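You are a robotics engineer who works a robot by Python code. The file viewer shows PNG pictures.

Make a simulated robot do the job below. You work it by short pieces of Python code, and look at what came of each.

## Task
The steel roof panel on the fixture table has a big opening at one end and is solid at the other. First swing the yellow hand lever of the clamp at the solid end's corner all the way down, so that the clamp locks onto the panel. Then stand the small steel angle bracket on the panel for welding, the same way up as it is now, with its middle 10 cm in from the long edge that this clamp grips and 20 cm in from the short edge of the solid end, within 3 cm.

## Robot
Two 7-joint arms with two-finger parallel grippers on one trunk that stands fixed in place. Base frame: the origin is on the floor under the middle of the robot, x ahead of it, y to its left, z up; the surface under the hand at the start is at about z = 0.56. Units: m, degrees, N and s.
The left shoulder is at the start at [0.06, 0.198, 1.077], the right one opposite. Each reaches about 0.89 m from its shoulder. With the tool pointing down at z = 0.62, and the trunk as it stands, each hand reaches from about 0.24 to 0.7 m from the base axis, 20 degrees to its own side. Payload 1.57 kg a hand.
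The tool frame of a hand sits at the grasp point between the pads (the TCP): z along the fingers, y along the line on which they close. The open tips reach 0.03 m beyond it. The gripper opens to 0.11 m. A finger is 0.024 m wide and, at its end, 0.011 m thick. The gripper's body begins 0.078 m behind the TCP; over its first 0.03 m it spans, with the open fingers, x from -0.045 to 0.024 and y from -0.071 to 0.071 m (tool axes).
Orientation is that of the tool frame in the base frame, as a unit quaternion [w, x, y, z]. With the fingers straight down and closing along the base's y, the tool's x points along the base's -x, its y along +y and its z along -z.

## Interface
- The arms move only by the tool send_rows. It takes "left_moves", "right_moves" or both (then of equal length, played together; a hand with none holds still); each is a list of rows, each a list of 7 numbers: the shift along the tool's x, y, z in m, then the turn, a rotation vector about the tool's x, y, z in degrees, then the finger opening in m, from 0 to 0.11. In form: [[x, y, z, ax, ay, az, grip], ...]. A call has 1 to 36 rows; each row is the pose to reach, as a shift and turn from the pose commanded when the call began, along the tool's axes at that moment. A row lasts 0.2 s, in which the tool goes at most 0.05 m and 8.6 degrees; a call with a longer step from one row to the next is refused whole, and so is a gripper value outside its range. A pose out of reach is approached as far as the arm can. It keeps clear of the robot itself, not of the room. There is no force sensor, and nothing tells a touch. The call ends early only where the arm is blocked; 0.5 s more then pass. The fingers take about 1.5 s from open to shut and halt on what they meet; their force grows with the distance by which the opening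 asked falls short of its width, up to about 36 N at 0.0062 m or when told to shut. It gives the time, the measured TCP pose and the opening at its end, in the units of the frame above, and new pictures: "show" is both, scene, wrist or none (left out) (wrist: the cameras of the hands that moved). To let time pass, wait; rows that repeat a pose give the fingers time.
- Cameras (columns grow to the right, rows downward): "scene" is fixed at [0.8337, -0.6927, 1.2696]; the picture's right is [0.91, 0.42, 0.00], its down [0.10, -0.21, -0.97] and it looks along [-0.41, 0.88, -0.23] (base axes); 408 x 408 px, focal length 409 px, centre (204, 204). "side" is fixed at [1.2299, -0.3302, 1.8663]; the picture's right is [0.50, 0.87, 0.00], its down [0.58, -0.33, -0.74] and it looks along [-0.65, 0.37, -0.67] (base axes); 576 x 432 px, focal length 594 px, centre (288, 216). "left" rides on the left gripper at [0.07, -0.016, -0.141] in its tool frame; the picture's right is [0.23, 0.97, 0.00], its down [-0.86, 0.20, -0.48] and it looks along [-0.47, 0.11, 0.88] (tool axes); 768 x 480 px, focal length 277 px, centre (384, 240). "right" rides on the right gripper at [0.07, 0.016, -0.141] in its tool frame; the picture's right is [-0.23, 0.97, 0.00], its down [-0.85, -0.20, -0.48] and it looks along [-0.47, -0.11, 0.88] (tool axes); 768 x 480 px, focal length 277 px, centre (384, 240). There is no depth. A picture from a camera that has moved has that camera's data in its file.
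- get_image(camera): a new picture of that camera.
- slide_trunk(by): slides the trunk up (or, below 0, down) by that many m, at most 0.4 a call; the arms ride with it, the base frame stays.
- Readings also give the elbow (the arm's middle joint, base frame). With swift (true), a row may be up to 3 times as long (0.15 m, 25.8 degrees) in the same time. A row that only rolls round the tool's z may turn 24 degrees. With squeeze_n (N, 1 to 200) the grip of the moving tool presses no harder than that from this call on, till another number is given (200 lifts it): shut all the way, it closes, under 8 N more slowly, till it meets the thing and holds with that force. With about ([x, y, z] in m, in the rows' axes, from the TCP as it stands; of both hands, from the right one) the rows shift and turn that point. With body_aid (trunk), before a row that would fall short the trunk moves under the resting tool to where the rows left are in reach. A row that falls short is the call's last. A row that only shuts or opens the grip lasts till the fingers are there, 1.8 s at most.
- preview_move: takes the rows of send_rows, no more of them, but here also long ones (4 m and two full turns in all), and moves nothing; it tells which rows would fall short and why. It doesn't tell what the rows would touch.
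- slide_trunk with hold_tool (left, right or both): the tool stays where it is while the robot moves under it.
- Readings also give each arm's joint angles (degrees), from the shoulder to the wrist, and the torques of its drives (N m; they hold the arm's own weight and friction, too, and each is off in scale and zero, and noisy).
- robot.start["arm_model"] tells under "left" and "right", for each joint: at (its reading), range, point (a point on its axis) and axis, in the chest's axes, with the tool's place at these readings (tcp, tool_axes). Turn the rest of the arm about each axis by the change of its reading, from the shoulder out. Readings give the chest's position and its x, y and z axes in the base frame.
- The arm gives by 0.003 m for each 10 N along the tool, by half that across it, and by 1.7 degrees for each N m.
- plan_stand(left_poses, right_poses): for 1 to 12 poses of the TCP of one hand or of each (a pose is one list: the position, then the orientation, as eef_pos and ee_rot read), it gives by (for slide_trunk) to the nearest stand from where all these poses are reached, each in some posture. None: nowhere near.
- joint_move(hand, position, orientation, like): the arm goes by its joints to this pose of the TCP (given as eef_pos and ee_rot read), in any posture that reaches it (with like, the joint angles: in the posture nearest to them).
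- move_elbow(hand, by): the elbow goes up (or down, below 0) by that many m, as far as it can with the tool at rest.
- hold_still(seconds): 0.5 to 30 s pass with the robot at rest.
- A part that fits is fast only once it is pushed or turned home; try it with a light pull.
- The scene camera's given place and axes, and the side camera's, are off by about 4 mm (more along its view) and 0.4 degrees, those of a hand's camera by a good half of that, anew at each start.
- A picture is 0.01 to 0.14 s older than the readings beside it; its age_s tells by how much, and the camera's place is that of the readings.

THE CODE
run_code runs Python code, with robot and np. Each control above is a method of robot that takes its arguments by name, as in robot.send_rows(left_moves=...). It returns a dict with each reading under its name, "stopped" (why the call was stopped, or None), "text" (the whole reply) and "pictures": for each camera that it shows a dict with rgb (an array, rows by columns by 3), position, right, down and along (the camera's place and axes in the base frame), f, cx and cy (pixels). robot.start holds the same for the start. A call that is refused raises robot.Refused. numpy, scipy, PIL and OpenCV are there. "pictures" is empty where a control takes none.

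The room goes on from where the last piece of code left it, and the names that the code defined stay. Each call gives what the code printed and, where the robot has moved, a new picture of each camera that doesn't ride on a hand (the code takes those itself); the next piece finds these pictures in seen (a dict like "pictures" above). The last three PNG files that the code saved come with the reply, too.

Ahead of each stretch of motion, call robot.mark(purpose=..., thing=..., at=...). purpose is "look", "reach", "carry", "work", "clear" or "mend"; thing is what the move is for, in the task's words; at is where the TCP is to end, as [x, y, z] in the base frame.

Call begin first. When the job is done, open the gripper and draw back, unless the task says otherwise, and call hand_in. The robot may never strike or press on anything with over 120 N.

Request:
begin()

```text
The code runs in /workdir/runs/start0.
time_s: 0.0
left_eef_pos: [0.55, 0.1986, 1.0846]
left_ee_rot: [0.0, 0.0, 1.0, -0.001]
left_gripper_width: 0.1101
left_joint angles: [-34.4, 27.6, -35.2, 77.0, -4.6, 80.7, 3.1]
left_joint torques: [-4.16, -10.52, 0.89, -7.71, -0.08, -0.02, 0.0]
left_elbow: [0.2123, 0.2138, 1.3459]
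right_eef_pos: [0.4352, -0.1985, 1.0856]
right_ee_rot: [-0.001, 0.0, 1.0, -0.001]
right_gripper_width: 0.1099
right_joint angles: [-11.8, 2.9, 1.3, 105.0, -20.1, 77.6, 18.4]
right_joint torques: [-4.01, -8.93, 3.34, -10.67, -0.02, 0.02, 0.02]
right_elbow: [0.1097, -0.2909, 1.3681]
trunk travel left (down, up): [-0.525, 0.065]
chest position: [0.0024, 0.0001, 1.0772]
chest axes: [[1.0, 0.0, -0.0016], [0.0, 1.0, 0.0002], [0.0016, -0.0002, 1.0]]
at 0 s; pictures: scene, side
```

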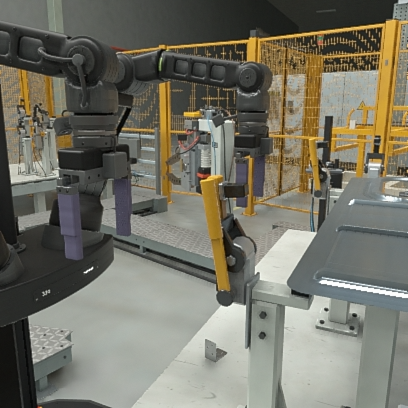

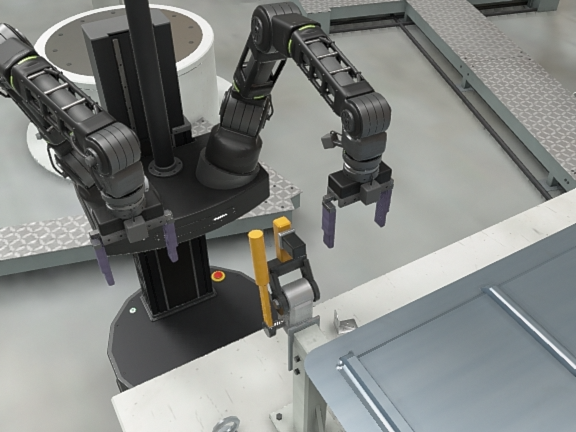

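```python
from PIL import Image
import os, json
print(robot.start.keys())
print(robot.start['arm_model'])
P={}
for c in ['scene','side','left','right']:
    r=robot.get_image(camera=c)
    p=r['pictures'][c]
    P[c]=p
    print(c,{k:v for k,v in p.items() if k!='rgb'})
    Image.fromarray(p['rgb']).save(f'{c}0.png')
def up(p,name,box=None,s=3):
    im=Image.fromarray(p['rgb'])
    if box: im=im.crop(box)
    im=im.resize((int(im.width*s),int(im.height*s)),Image.BICUBIC)
    im.save(name)
up(P['left'],'left0b.png',s=2)
up(P['right'],'right0b.png',s=2)
up(P['scene'],'scene0b.png',s=3)
print(os.getcwd())
```

```text
dict_keys(['stopped', 'text', 'time_s', 'left_eef_pos', 'left_ee_rot', 'left_gripper_width', 'left_joint angles', 'left_joint torques', 'left_elbow', 'right_eef_pos', 'right_ee_rot', 'right_gripper_width', 'right_joint angles', 'right_joint torques', 'right_elbow', 'trunk travel left (down, up)', 'chest position', 'chest axes', 'pictures', 'arm_model'])
{'left': {'at': [-34.43, 27.59, -35.16, 76.97, -4.64, 80.7, 3.12], 'range': [[-129.0, 129.0], [-84.0, 118.0], [-147.0, 147.0], [2.0, 147.0], [-164.0, 164.0], [-81.0, 81.0], [-172.0, 172.0]], 'point': [[0.0585, 0.1436, -0.1503], [0.0583, 0.1986, 0.0003], [0.0935, 0.204, 0.0856], [0.2088, 0.214, 0.271], [0.3204, 0.2109, 0.2895], [0.545, 0.1987, 0.2533], [0.5452, 0.1987, 0.1833]], 'axis': [[-0.0015, 0.343, 0.9393], [0.5658, 0.7748, -0.2821], [-0.3805, -0.0581, -0.923], [0.0413, 0.996, -0.0798], [-0.9859, 0.0536, 0.1589], [0.0543, 0.9985, 0.0], [-0.0027, 0.0001, 1.0]], 'slides': [False, False, False, False, False, False, False], 'tcp': [0.5456, 0.1986, 0.0103], 'tool_axes': [[-1.0, -0.0001, -0.0027], [-0.0001, 1.0, -0.0001], [0.0027, -0.0001, -1.0]]}, 'right': {'at': [-11.83, 2.93, 1.32, 104.98, -20.07, 77.58, 18.45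], 'range': [[-129.0, 129.0], [-84.0, 118.0], [-147.0, 147.0], [2.0, 147.0], [-164.0, 164.0], [-81.0, 81.0], [-172.0, 172.0]], 'point': [[0.0585, -0.1433, -0.1502], [0.0583, -0.1983, 0.0004], [0.0628, -0.229, 0.0874], [0.1083, -0.2923, 0.2916], [0.2185, -0.2686, 0.3019], [0.4296, -0.1982, 0.2533], [0.4298, -0.1982, 0.1833]], 'axis': [[0.0015, 0.3428, -0.9394], [-0.2055, 0.9195, 0.3352], [0.0486, -0.3325, 0.9419], [-0.228, 0.9144, 0.3345], [0.9269, 0.3091, -0.2132], [-0.3165, 0.9486, -0.0008], [0.0022, -0.0001, -1.0]], 'slides': [False, False, False, False, False, False, False], 'tcp': [0.4301, -0.1982, 0.0103], 'tool_axes': [[-1.0, 0.0, -0.0022], [0.0, 1.0, -0.0001], [0.0022, -0.0001, -1.0]]}}
scene {'position': array([ 0.8337, -0.6927,  1.2696]), 'right': array([0.9084, 0.4181, 0.    ]), 'down': array([ 0.0981, -0.2131, -0.9721]), 'along': array([-0.4065,  0.883 , -0.2346]), 'f': 409.3, 'cx': 204.0, 'cy': 204.0, 'age_s': 0.077}
side {'position': array([ 1.2299, -0.3302,  1.8663]), 'right': array([0.496 , 0.8683, 0.    ]), 'down': array([ 0.5811, -0.3319, -0.7431]), 'along': array([-0.6452,  0.3686, -0.6692]), 'f': 593.5, 'cx': 288.0, 'cy': 216.0, 'age_s': 0.078}
left {'position': array([0.4787, 0.1803, 1.2253]), 'right': array([-0.2279,  0.9737,  0.0011]), 'down': array([0.8552, 0.1996, 0.4783]), 'along': array([ 0.4655,  0.1099, -0.8782]), 'f': 276.6, 'cx': 384.0, 'cy': 240.0, 'age_s': 0.083}
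right {'position': array([ 0.363 , -0.1827,  1.2256]), 'right': array([2.267e-01, 9.740e-01, 2.000e-04]), 'down': array([ 0.8549, -0.1991,  0.4791]), 'along': array([ 0.4666, -0.1084, -0.8778]), 'f': 276.6, 'cx': 384.0, 'cy': 240.0, 'age_s': 0.097}
/workdir/runs/start0
at 0 s; pictures: left0b.png, right0b.png, scene0b.png
```

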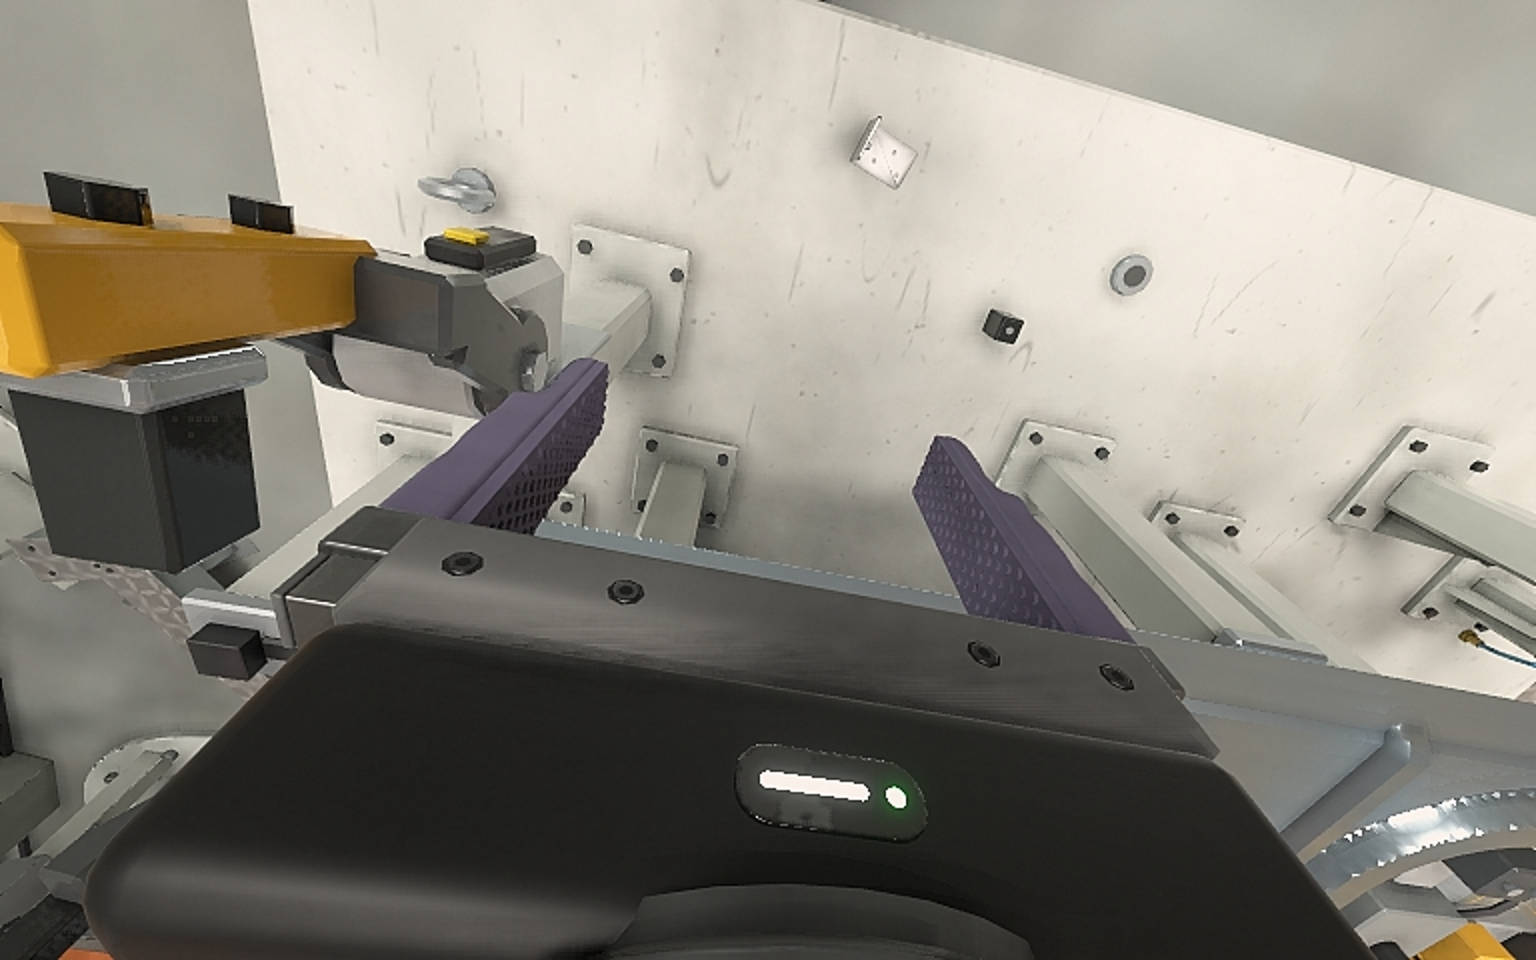

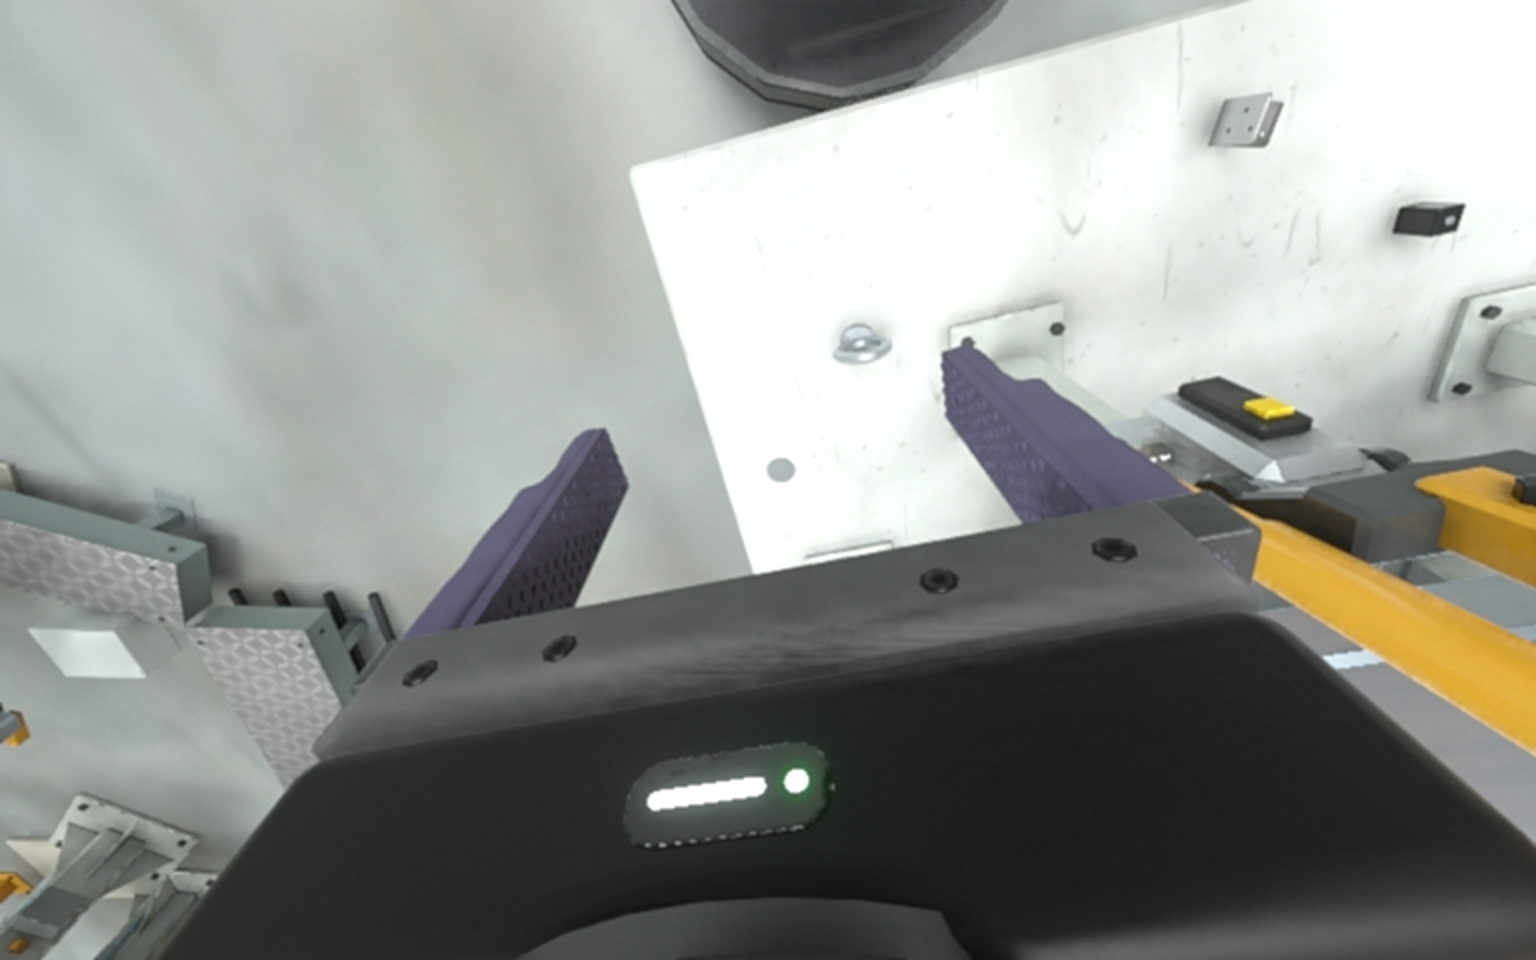

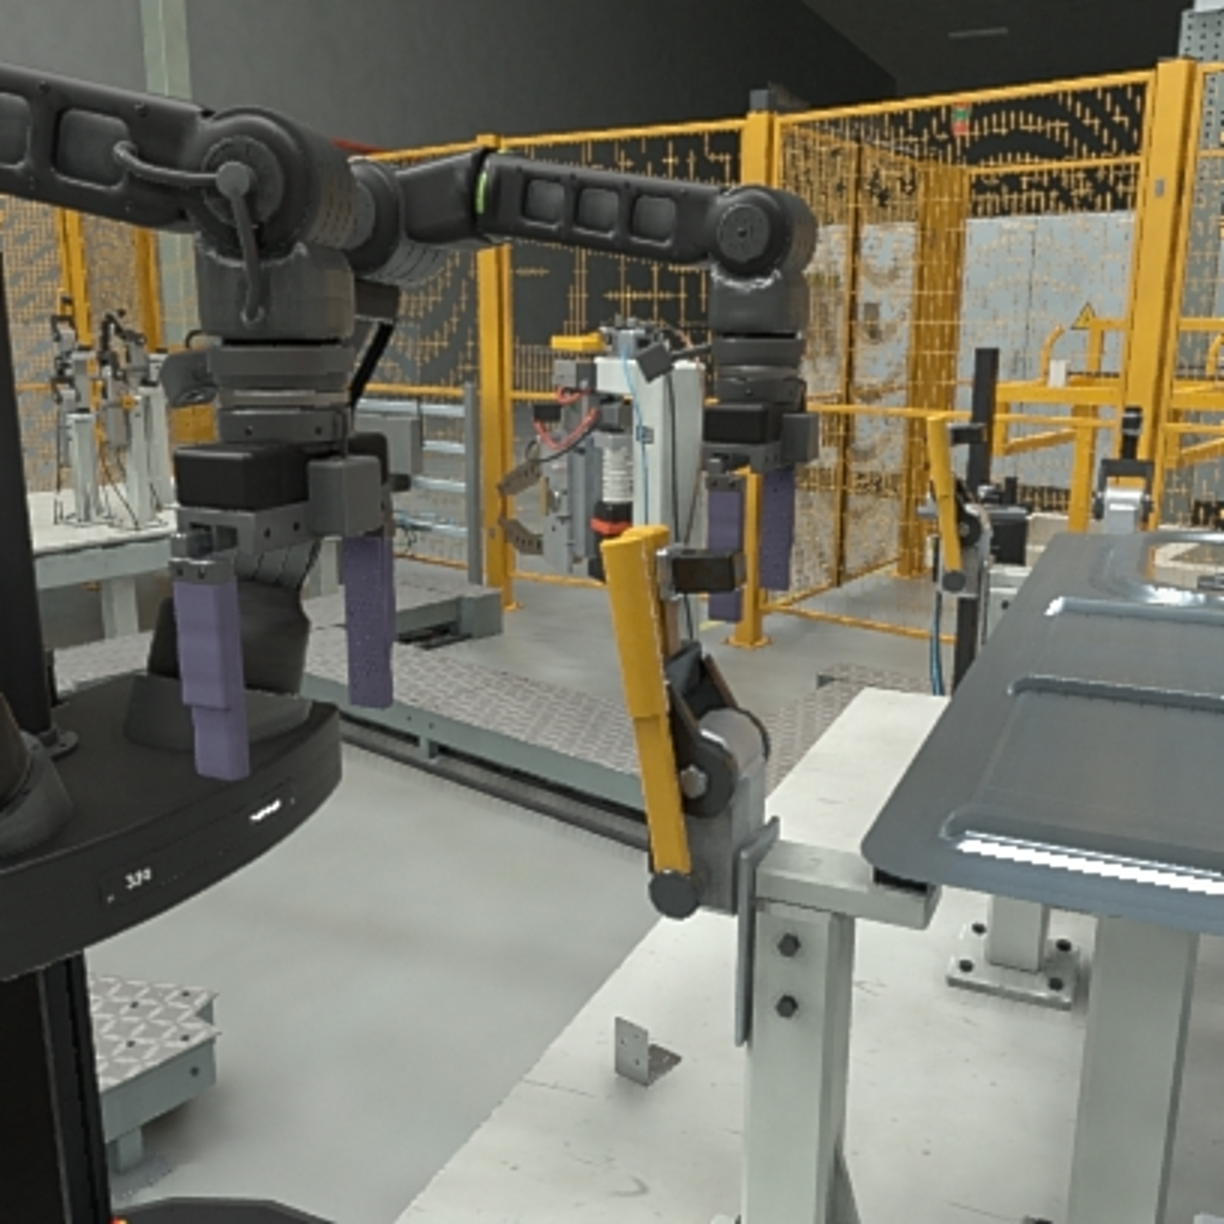

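```python
up(P['side'],'a.png',s=2.6)
up(P['side'],'b.png',box=(230,200,390,400),s=7)
up(P['scene'],'c.png',box=(180,160,330,360),s=7)
```

```text
at 0 s; pictures: a.png, b.png, c.png
```

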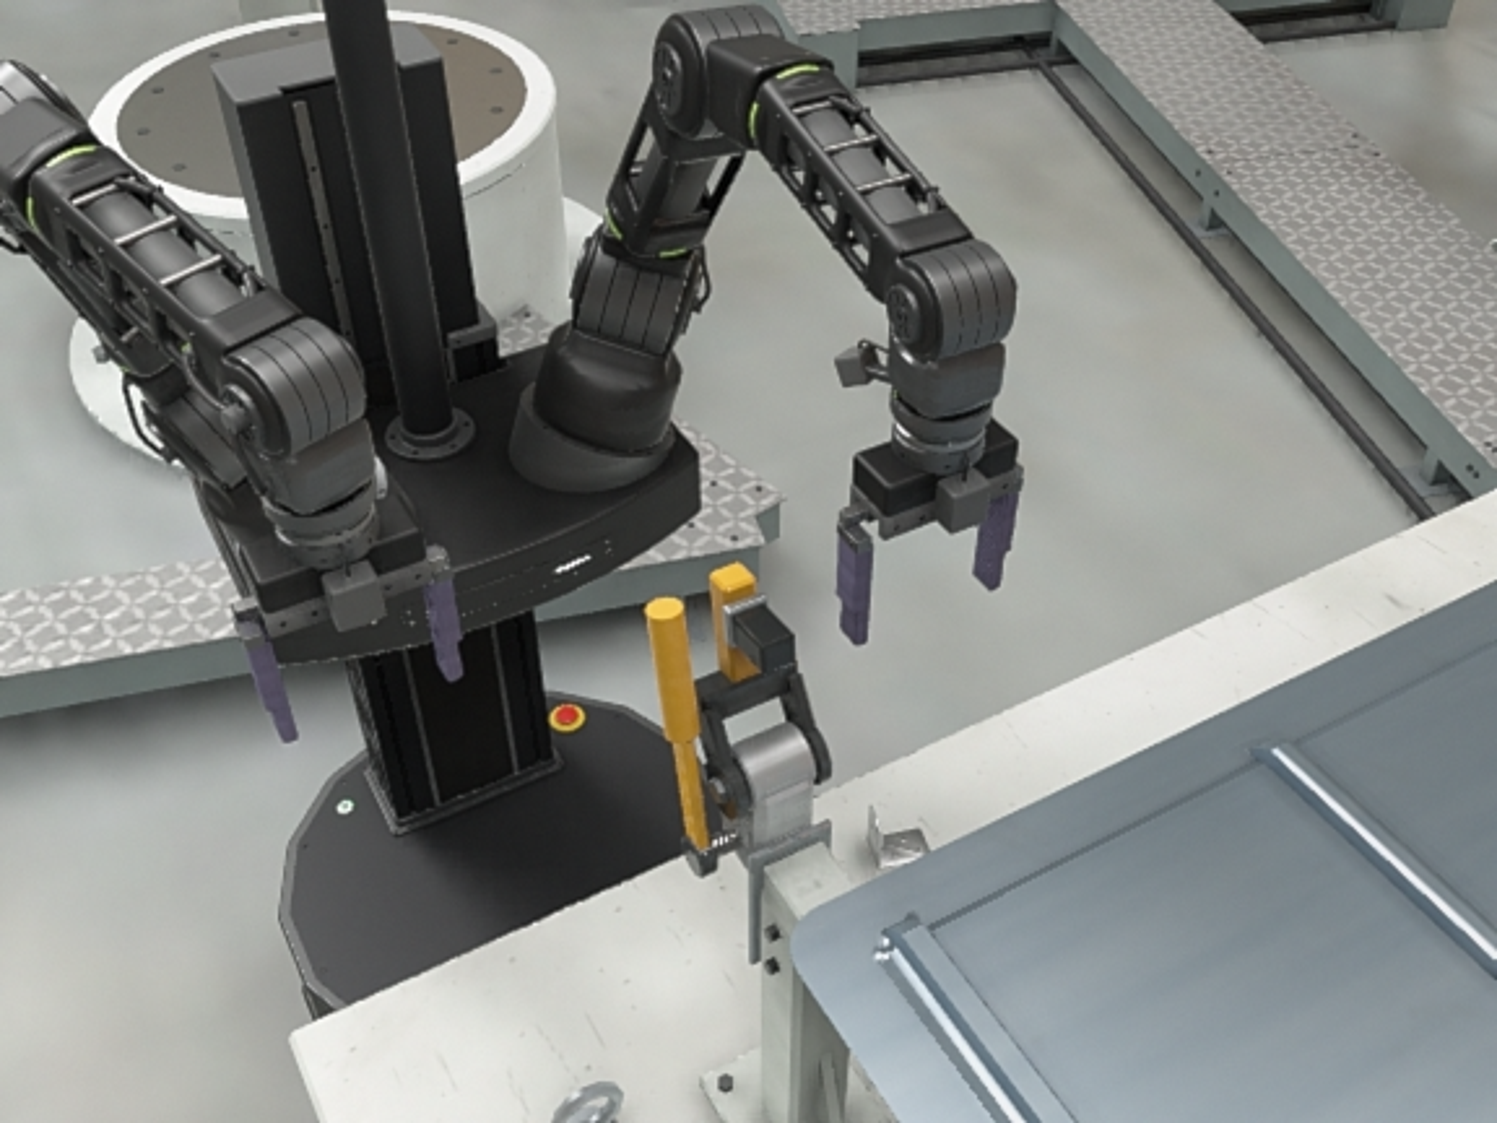

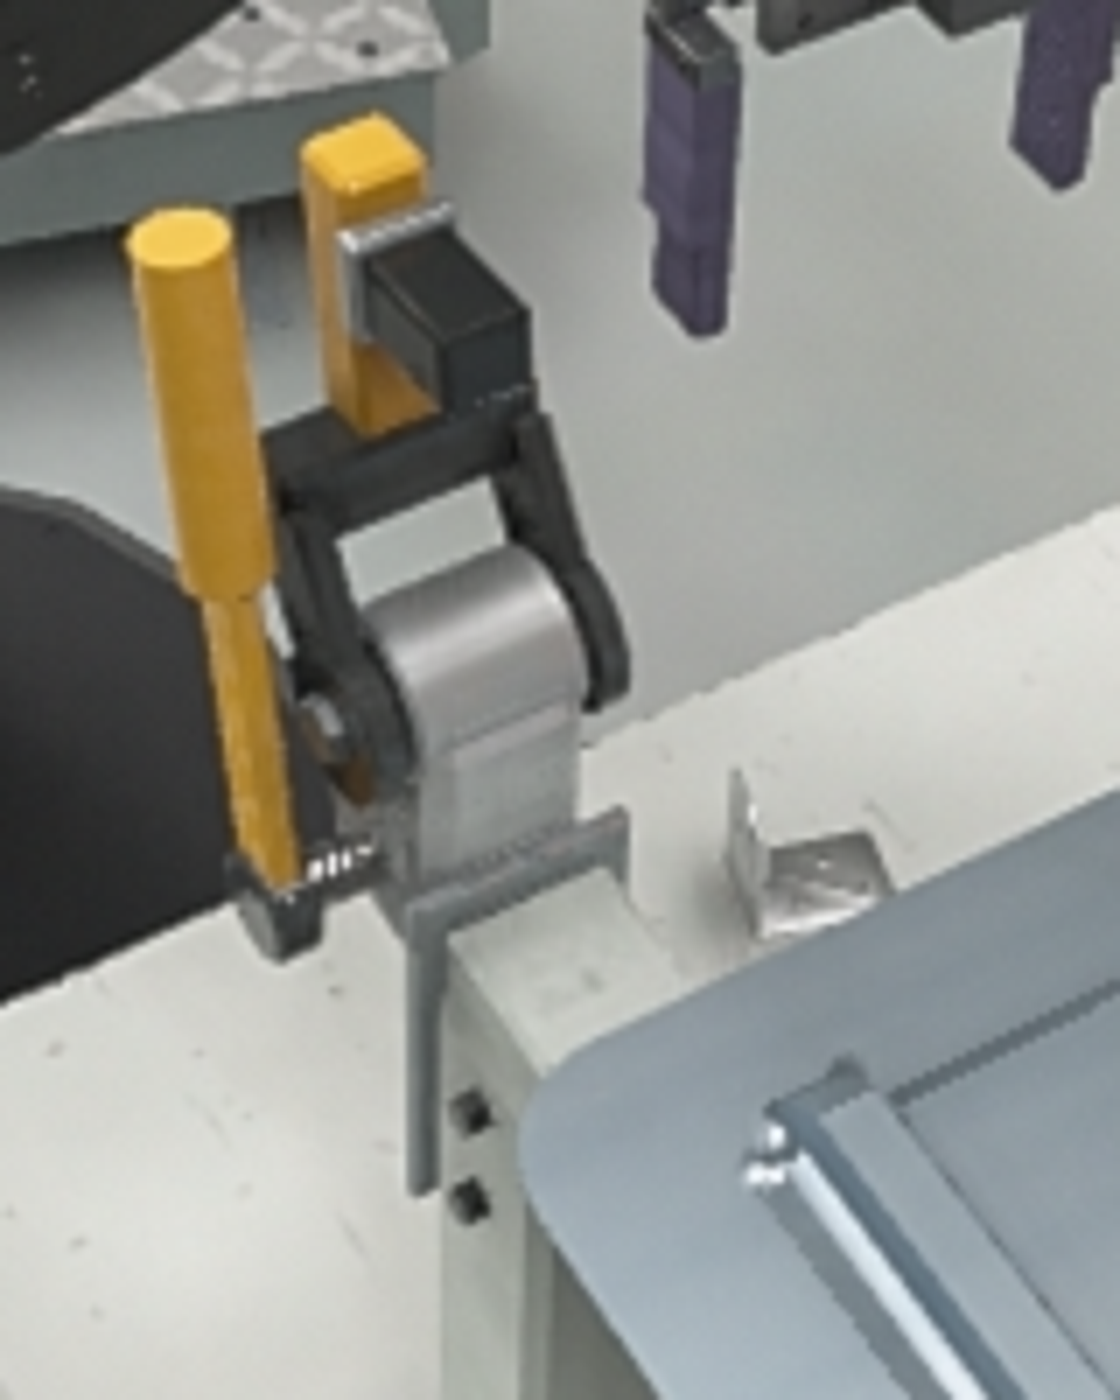

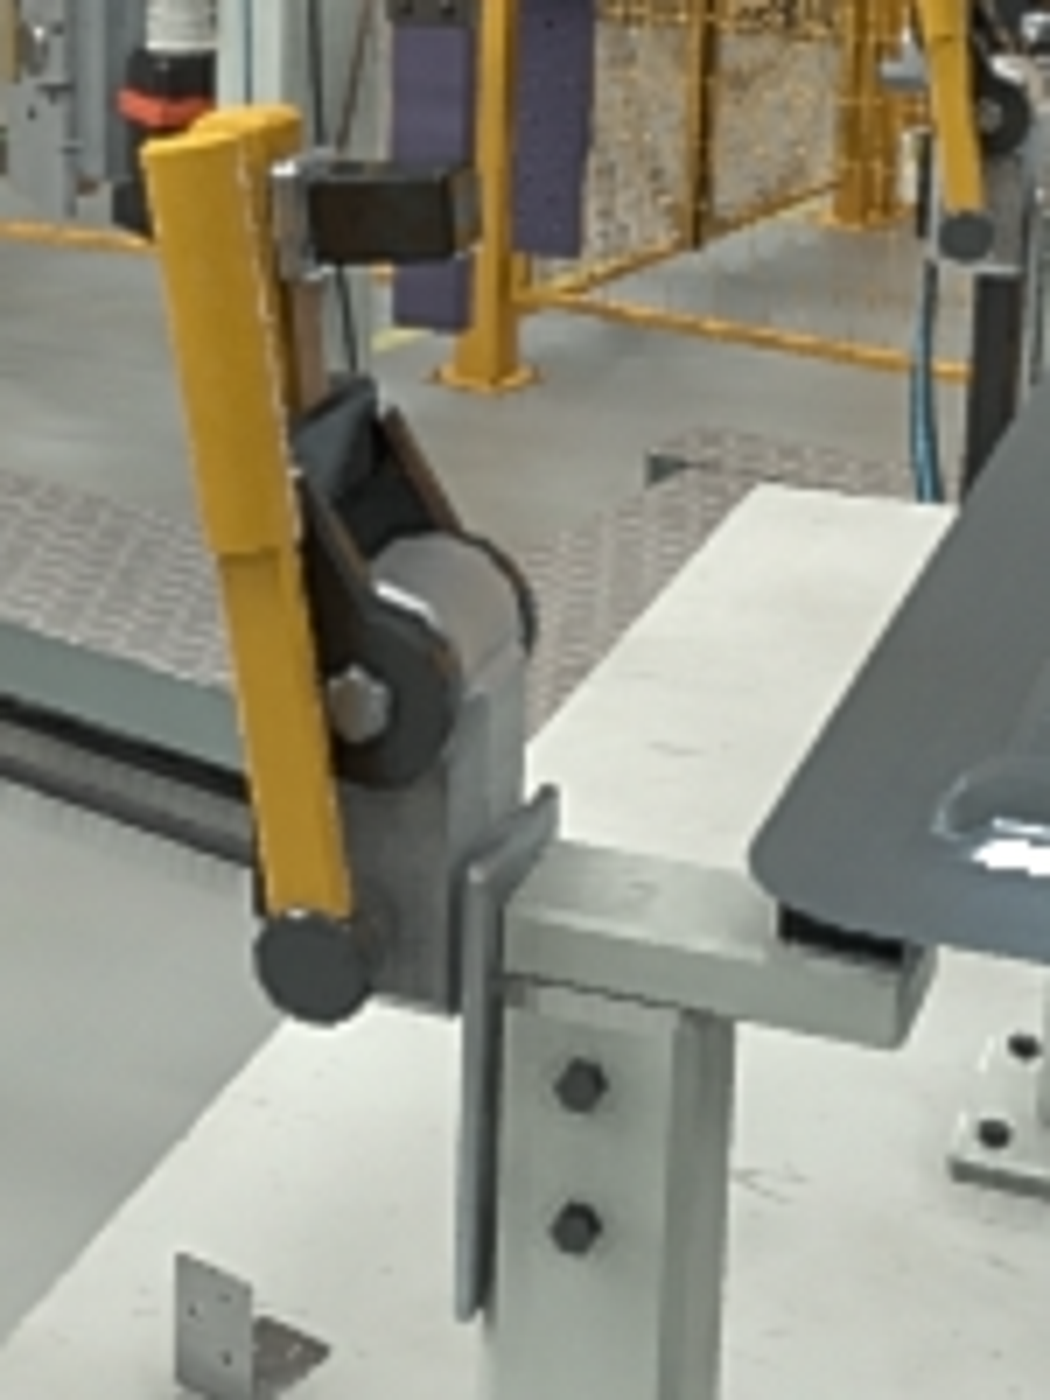

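```python
def ray(p,u,v):
    d=p['along']+p['right']*(u-p['cx'])/p['f']+p['down']*(v-p['cy'])/p['f']
    return np.array(p['position'],float),d/np.linalg.norm(d)
def tri(*obs):
    A=np.zeros((3,3));b=np.zeros(3);R=[]
    for p,u,v in obs:
        o,d=ray(p,u,v);M=np.eye(3)-np.outer(d,d);A+=M;b+=M@o;R.append((o,M))
    x=np.linalg.solve(A,b)
    return x.round(4),[round(float(np.linalg.norm(M@(x-o))),4) for o,M in R]
def onz(p,u,v,z):
    o,d=ray(p,u,v);return (o+d*(z-o[2])/d[2]).round(4)
def proj(p,X):
    d=np.array(X)-p['position'];z=d@p['along']
    return np.array([p['cx']+p['f']*(d@p['right'])/z,p['cy']+p['f']*(d@p['down'])/z])
S=lambda u,v:(P['side'],230+u/7,200+v/7)
C=lambda u,v:(P['scene'],180+u/7,160+v/7)
L=lambda u,v:(P['left'],u/2,v/2)
Rr=lambda u,v:(P['right'],u/2,v/2)
print('lever top',tri(S(180,238),C(195,146)))
print('grip bottom',tri(S(228,580),C(257,550)))
print('hub face',tri(S(258,922),C(312,970)))
print('arm bolt',tri(S(320,728),C(355,705)))
print('bolt1',tri(S(468,1112),C(580,1085)))
print('bolt2',tri(S(468,1198),C(575,1228)))
print('plate top near',tri(S(412,905),C(470,866)))
print('plate top far',tri(S(620,808),C(550,787)))
print('arm top',tri(S(362,150),C(245,115)))
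print('bracket top corner near robot',tri(S(737,768),C(178,1254),L(878,117)))
print('bracket top corner 2',tri(C(250,1288),L(850,156)))
print('eye',tri(L(470,190),Rr(856,340)))
print('black block top',tri(L(1011,329),Rr(1450,219)))
print('plate bolt',tri(L(585,246),Rr(967,343)))
print('plate bolt',tri(L(677,275),Rr(1057,328)))
up(P['left'],'a.png',box=(410,45,475,105),s=16)
up(P['right'],'b.png',box=(590,30,655,90),s=16)
up(P['scene'],'c.png',box=(190,325,240,375),s=20)
```

```text
lever top (array([0.5256, 0.0022, 1.1282]), [0.0044, 0.0044])
grip bottom (array([0.545 , 0.0023, 1.0162]), [0.005, 0.005])
hub face (array([ 0.5668, -0.0038,  0.896 ]), [0.0067, 0.0067])
arm bolt (array([0.5688, 0.0174, 0.9693]), [0.0048, 0.0048])
bolt1 (array([0.6345, 0.0284, 0.8613]), [0.0046, 0.0046])
bolt2 (array([0.6338, 0.0296, 0.8154]), [0.0041, 0.0041])
plate top near (array([0.6013, 0.028 , 0.9214]), [0.0059, 0.0059])
plate top far (array([0.602 , 0.0974, 0.9199]), [0.0043, 0.0043])
arm top (array([0.5161, 0.0606, 1.1262]), [0.0055, 0.0055])
bracket top corner near robot (array([0.4033, 0.2753, 0.6107]), [0.0115, 0.0098, 0.0065])
bracket top corner 2 (array([0.4393, 0.2508, 0.6196]), [0.0035, 0.0035])
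eye (array([ 0.5558, -0.12  ,  0.5683]), [0.0044, 0.0044])
black block top (array([0.5559, 0.4743, 0.6136]), [0.003, 0.003])
plate bolt (array([0.5828, 0.0048, 0.5824]), [0.0026, 0.0026])
plate bolt (array([0.5886, 0.1058, 0.5844]), [0.0032, 0.0032])
at 0 s; pictures: a.png, b.png, c.png
```

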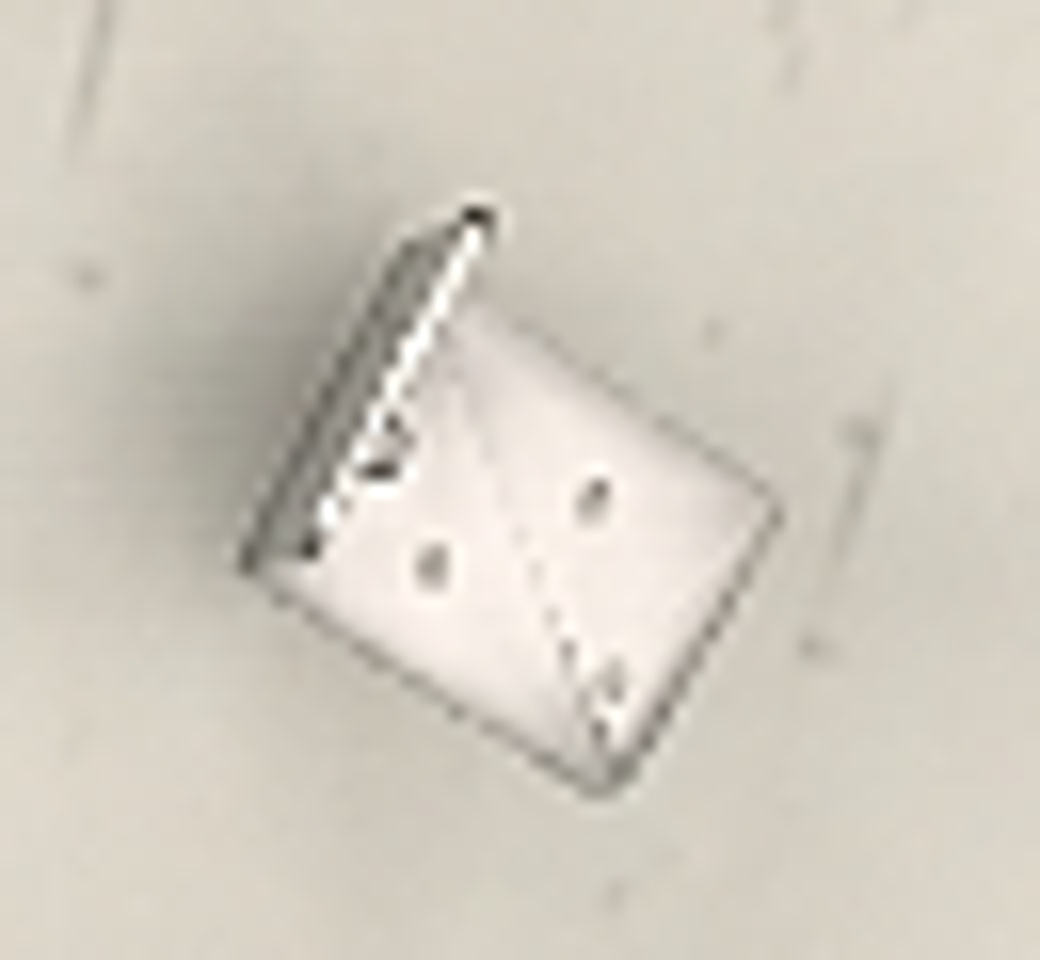

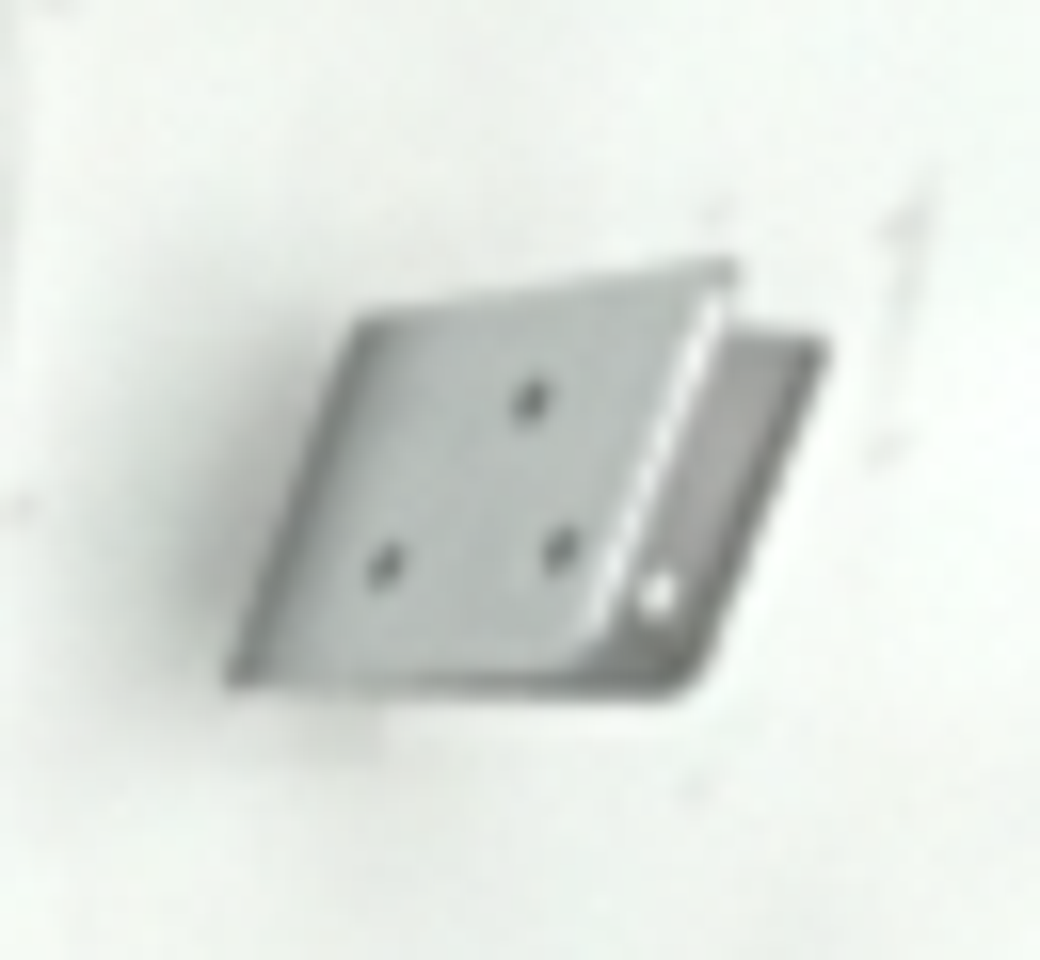

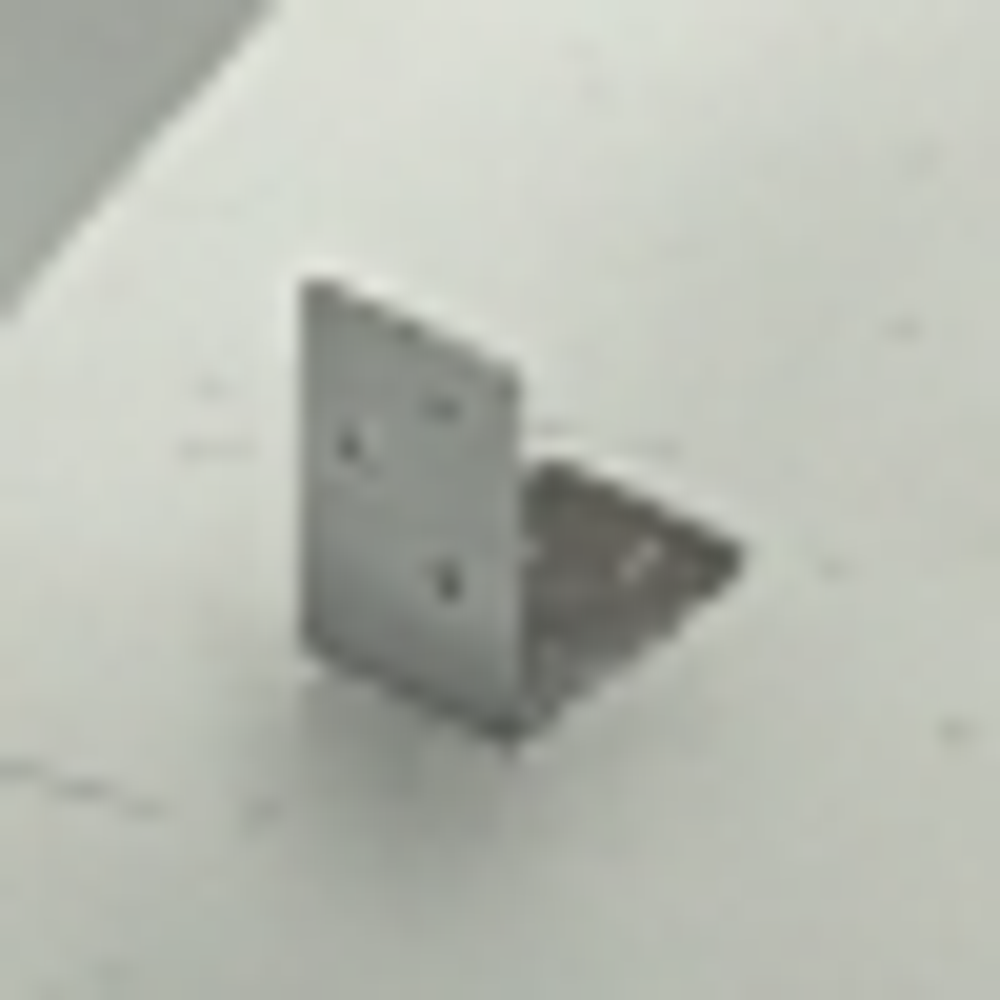

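```python
from PIL import ImageDraw
from scipy.spatial.transform import Rotation as Rot
def q2R(q): return Rot.from_quat([q[1],q[2],q[3],q[0]]).as_matrix()
def R2q(R):
    q=Rot.from_matrix(R).as_quat();return [q[3],q[0],q[1],q[2]]
def over(p,box,s,pts=(),lines=(),col='red'):
    im=Image.fromarray(p['rgb']).crop(box);im=im.resize((int(im.width*s),int(im.height*s)),Image.BICUBIC)
    d=ImageDraw.Draw(im)
    f=lambda X:tuple((proj(p,X)-np.array(box[:2]))*s)
    for X in pts:
        u,v=f(X);d.ellipse([u-2,v-2,u+2,v+2],fill=col)
    for l in lines:
        d.line([f(X) for X in l],fill=col,width=1)
    return im
def tips(pos,q,w=0.11):
    R=q2R(q);ls=[]
    for s in(-1,1):
        ls.append([np.array(pos)+R@np.array([x,s*y,0.03]) for x,y in[(-.012,w/2),(.012,w/2),(.012,w/2+.011),(-.012,w/2+.011),(-.012,w/2)]])
    return ls
st=robot.start
ls=tips(st['left_eef_pos'],st['left_ee_rot'])+tips(st['right_eef_pos'],st['right_ee_rot'])
a=over(P['scene'],(50,200,150,270),10,lines=ls);b=over(P['scene'],(220,150,280,220),10,lines=ls)
im=Image.new('RGB',(1600,700));im.paste(a,(0,0));im.paste(b,(1000,0));im.save('a.png')
a=over(P['side'],(90,225,190,295),8,lines=ls);b=over(P['side'],(310,190,410,260),8,lines=ls)
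im=Image.new('RGB',(1600,560));im.paste(a,(0,0));im.paste(b,(800,0));im.save('b.png')
a=over(P['left'],(230,160,530,300),5,lines=ls);b=over(P['right'],(250,150,550,290),5,lines=ls)
im=Image.new('RGB',(1500,1400));im.paste(a,(0,0));im.paste(b,(0,700));im.save('c.png')
```

```text
at 0 s; pictures: a.png, b.png, c.png
```

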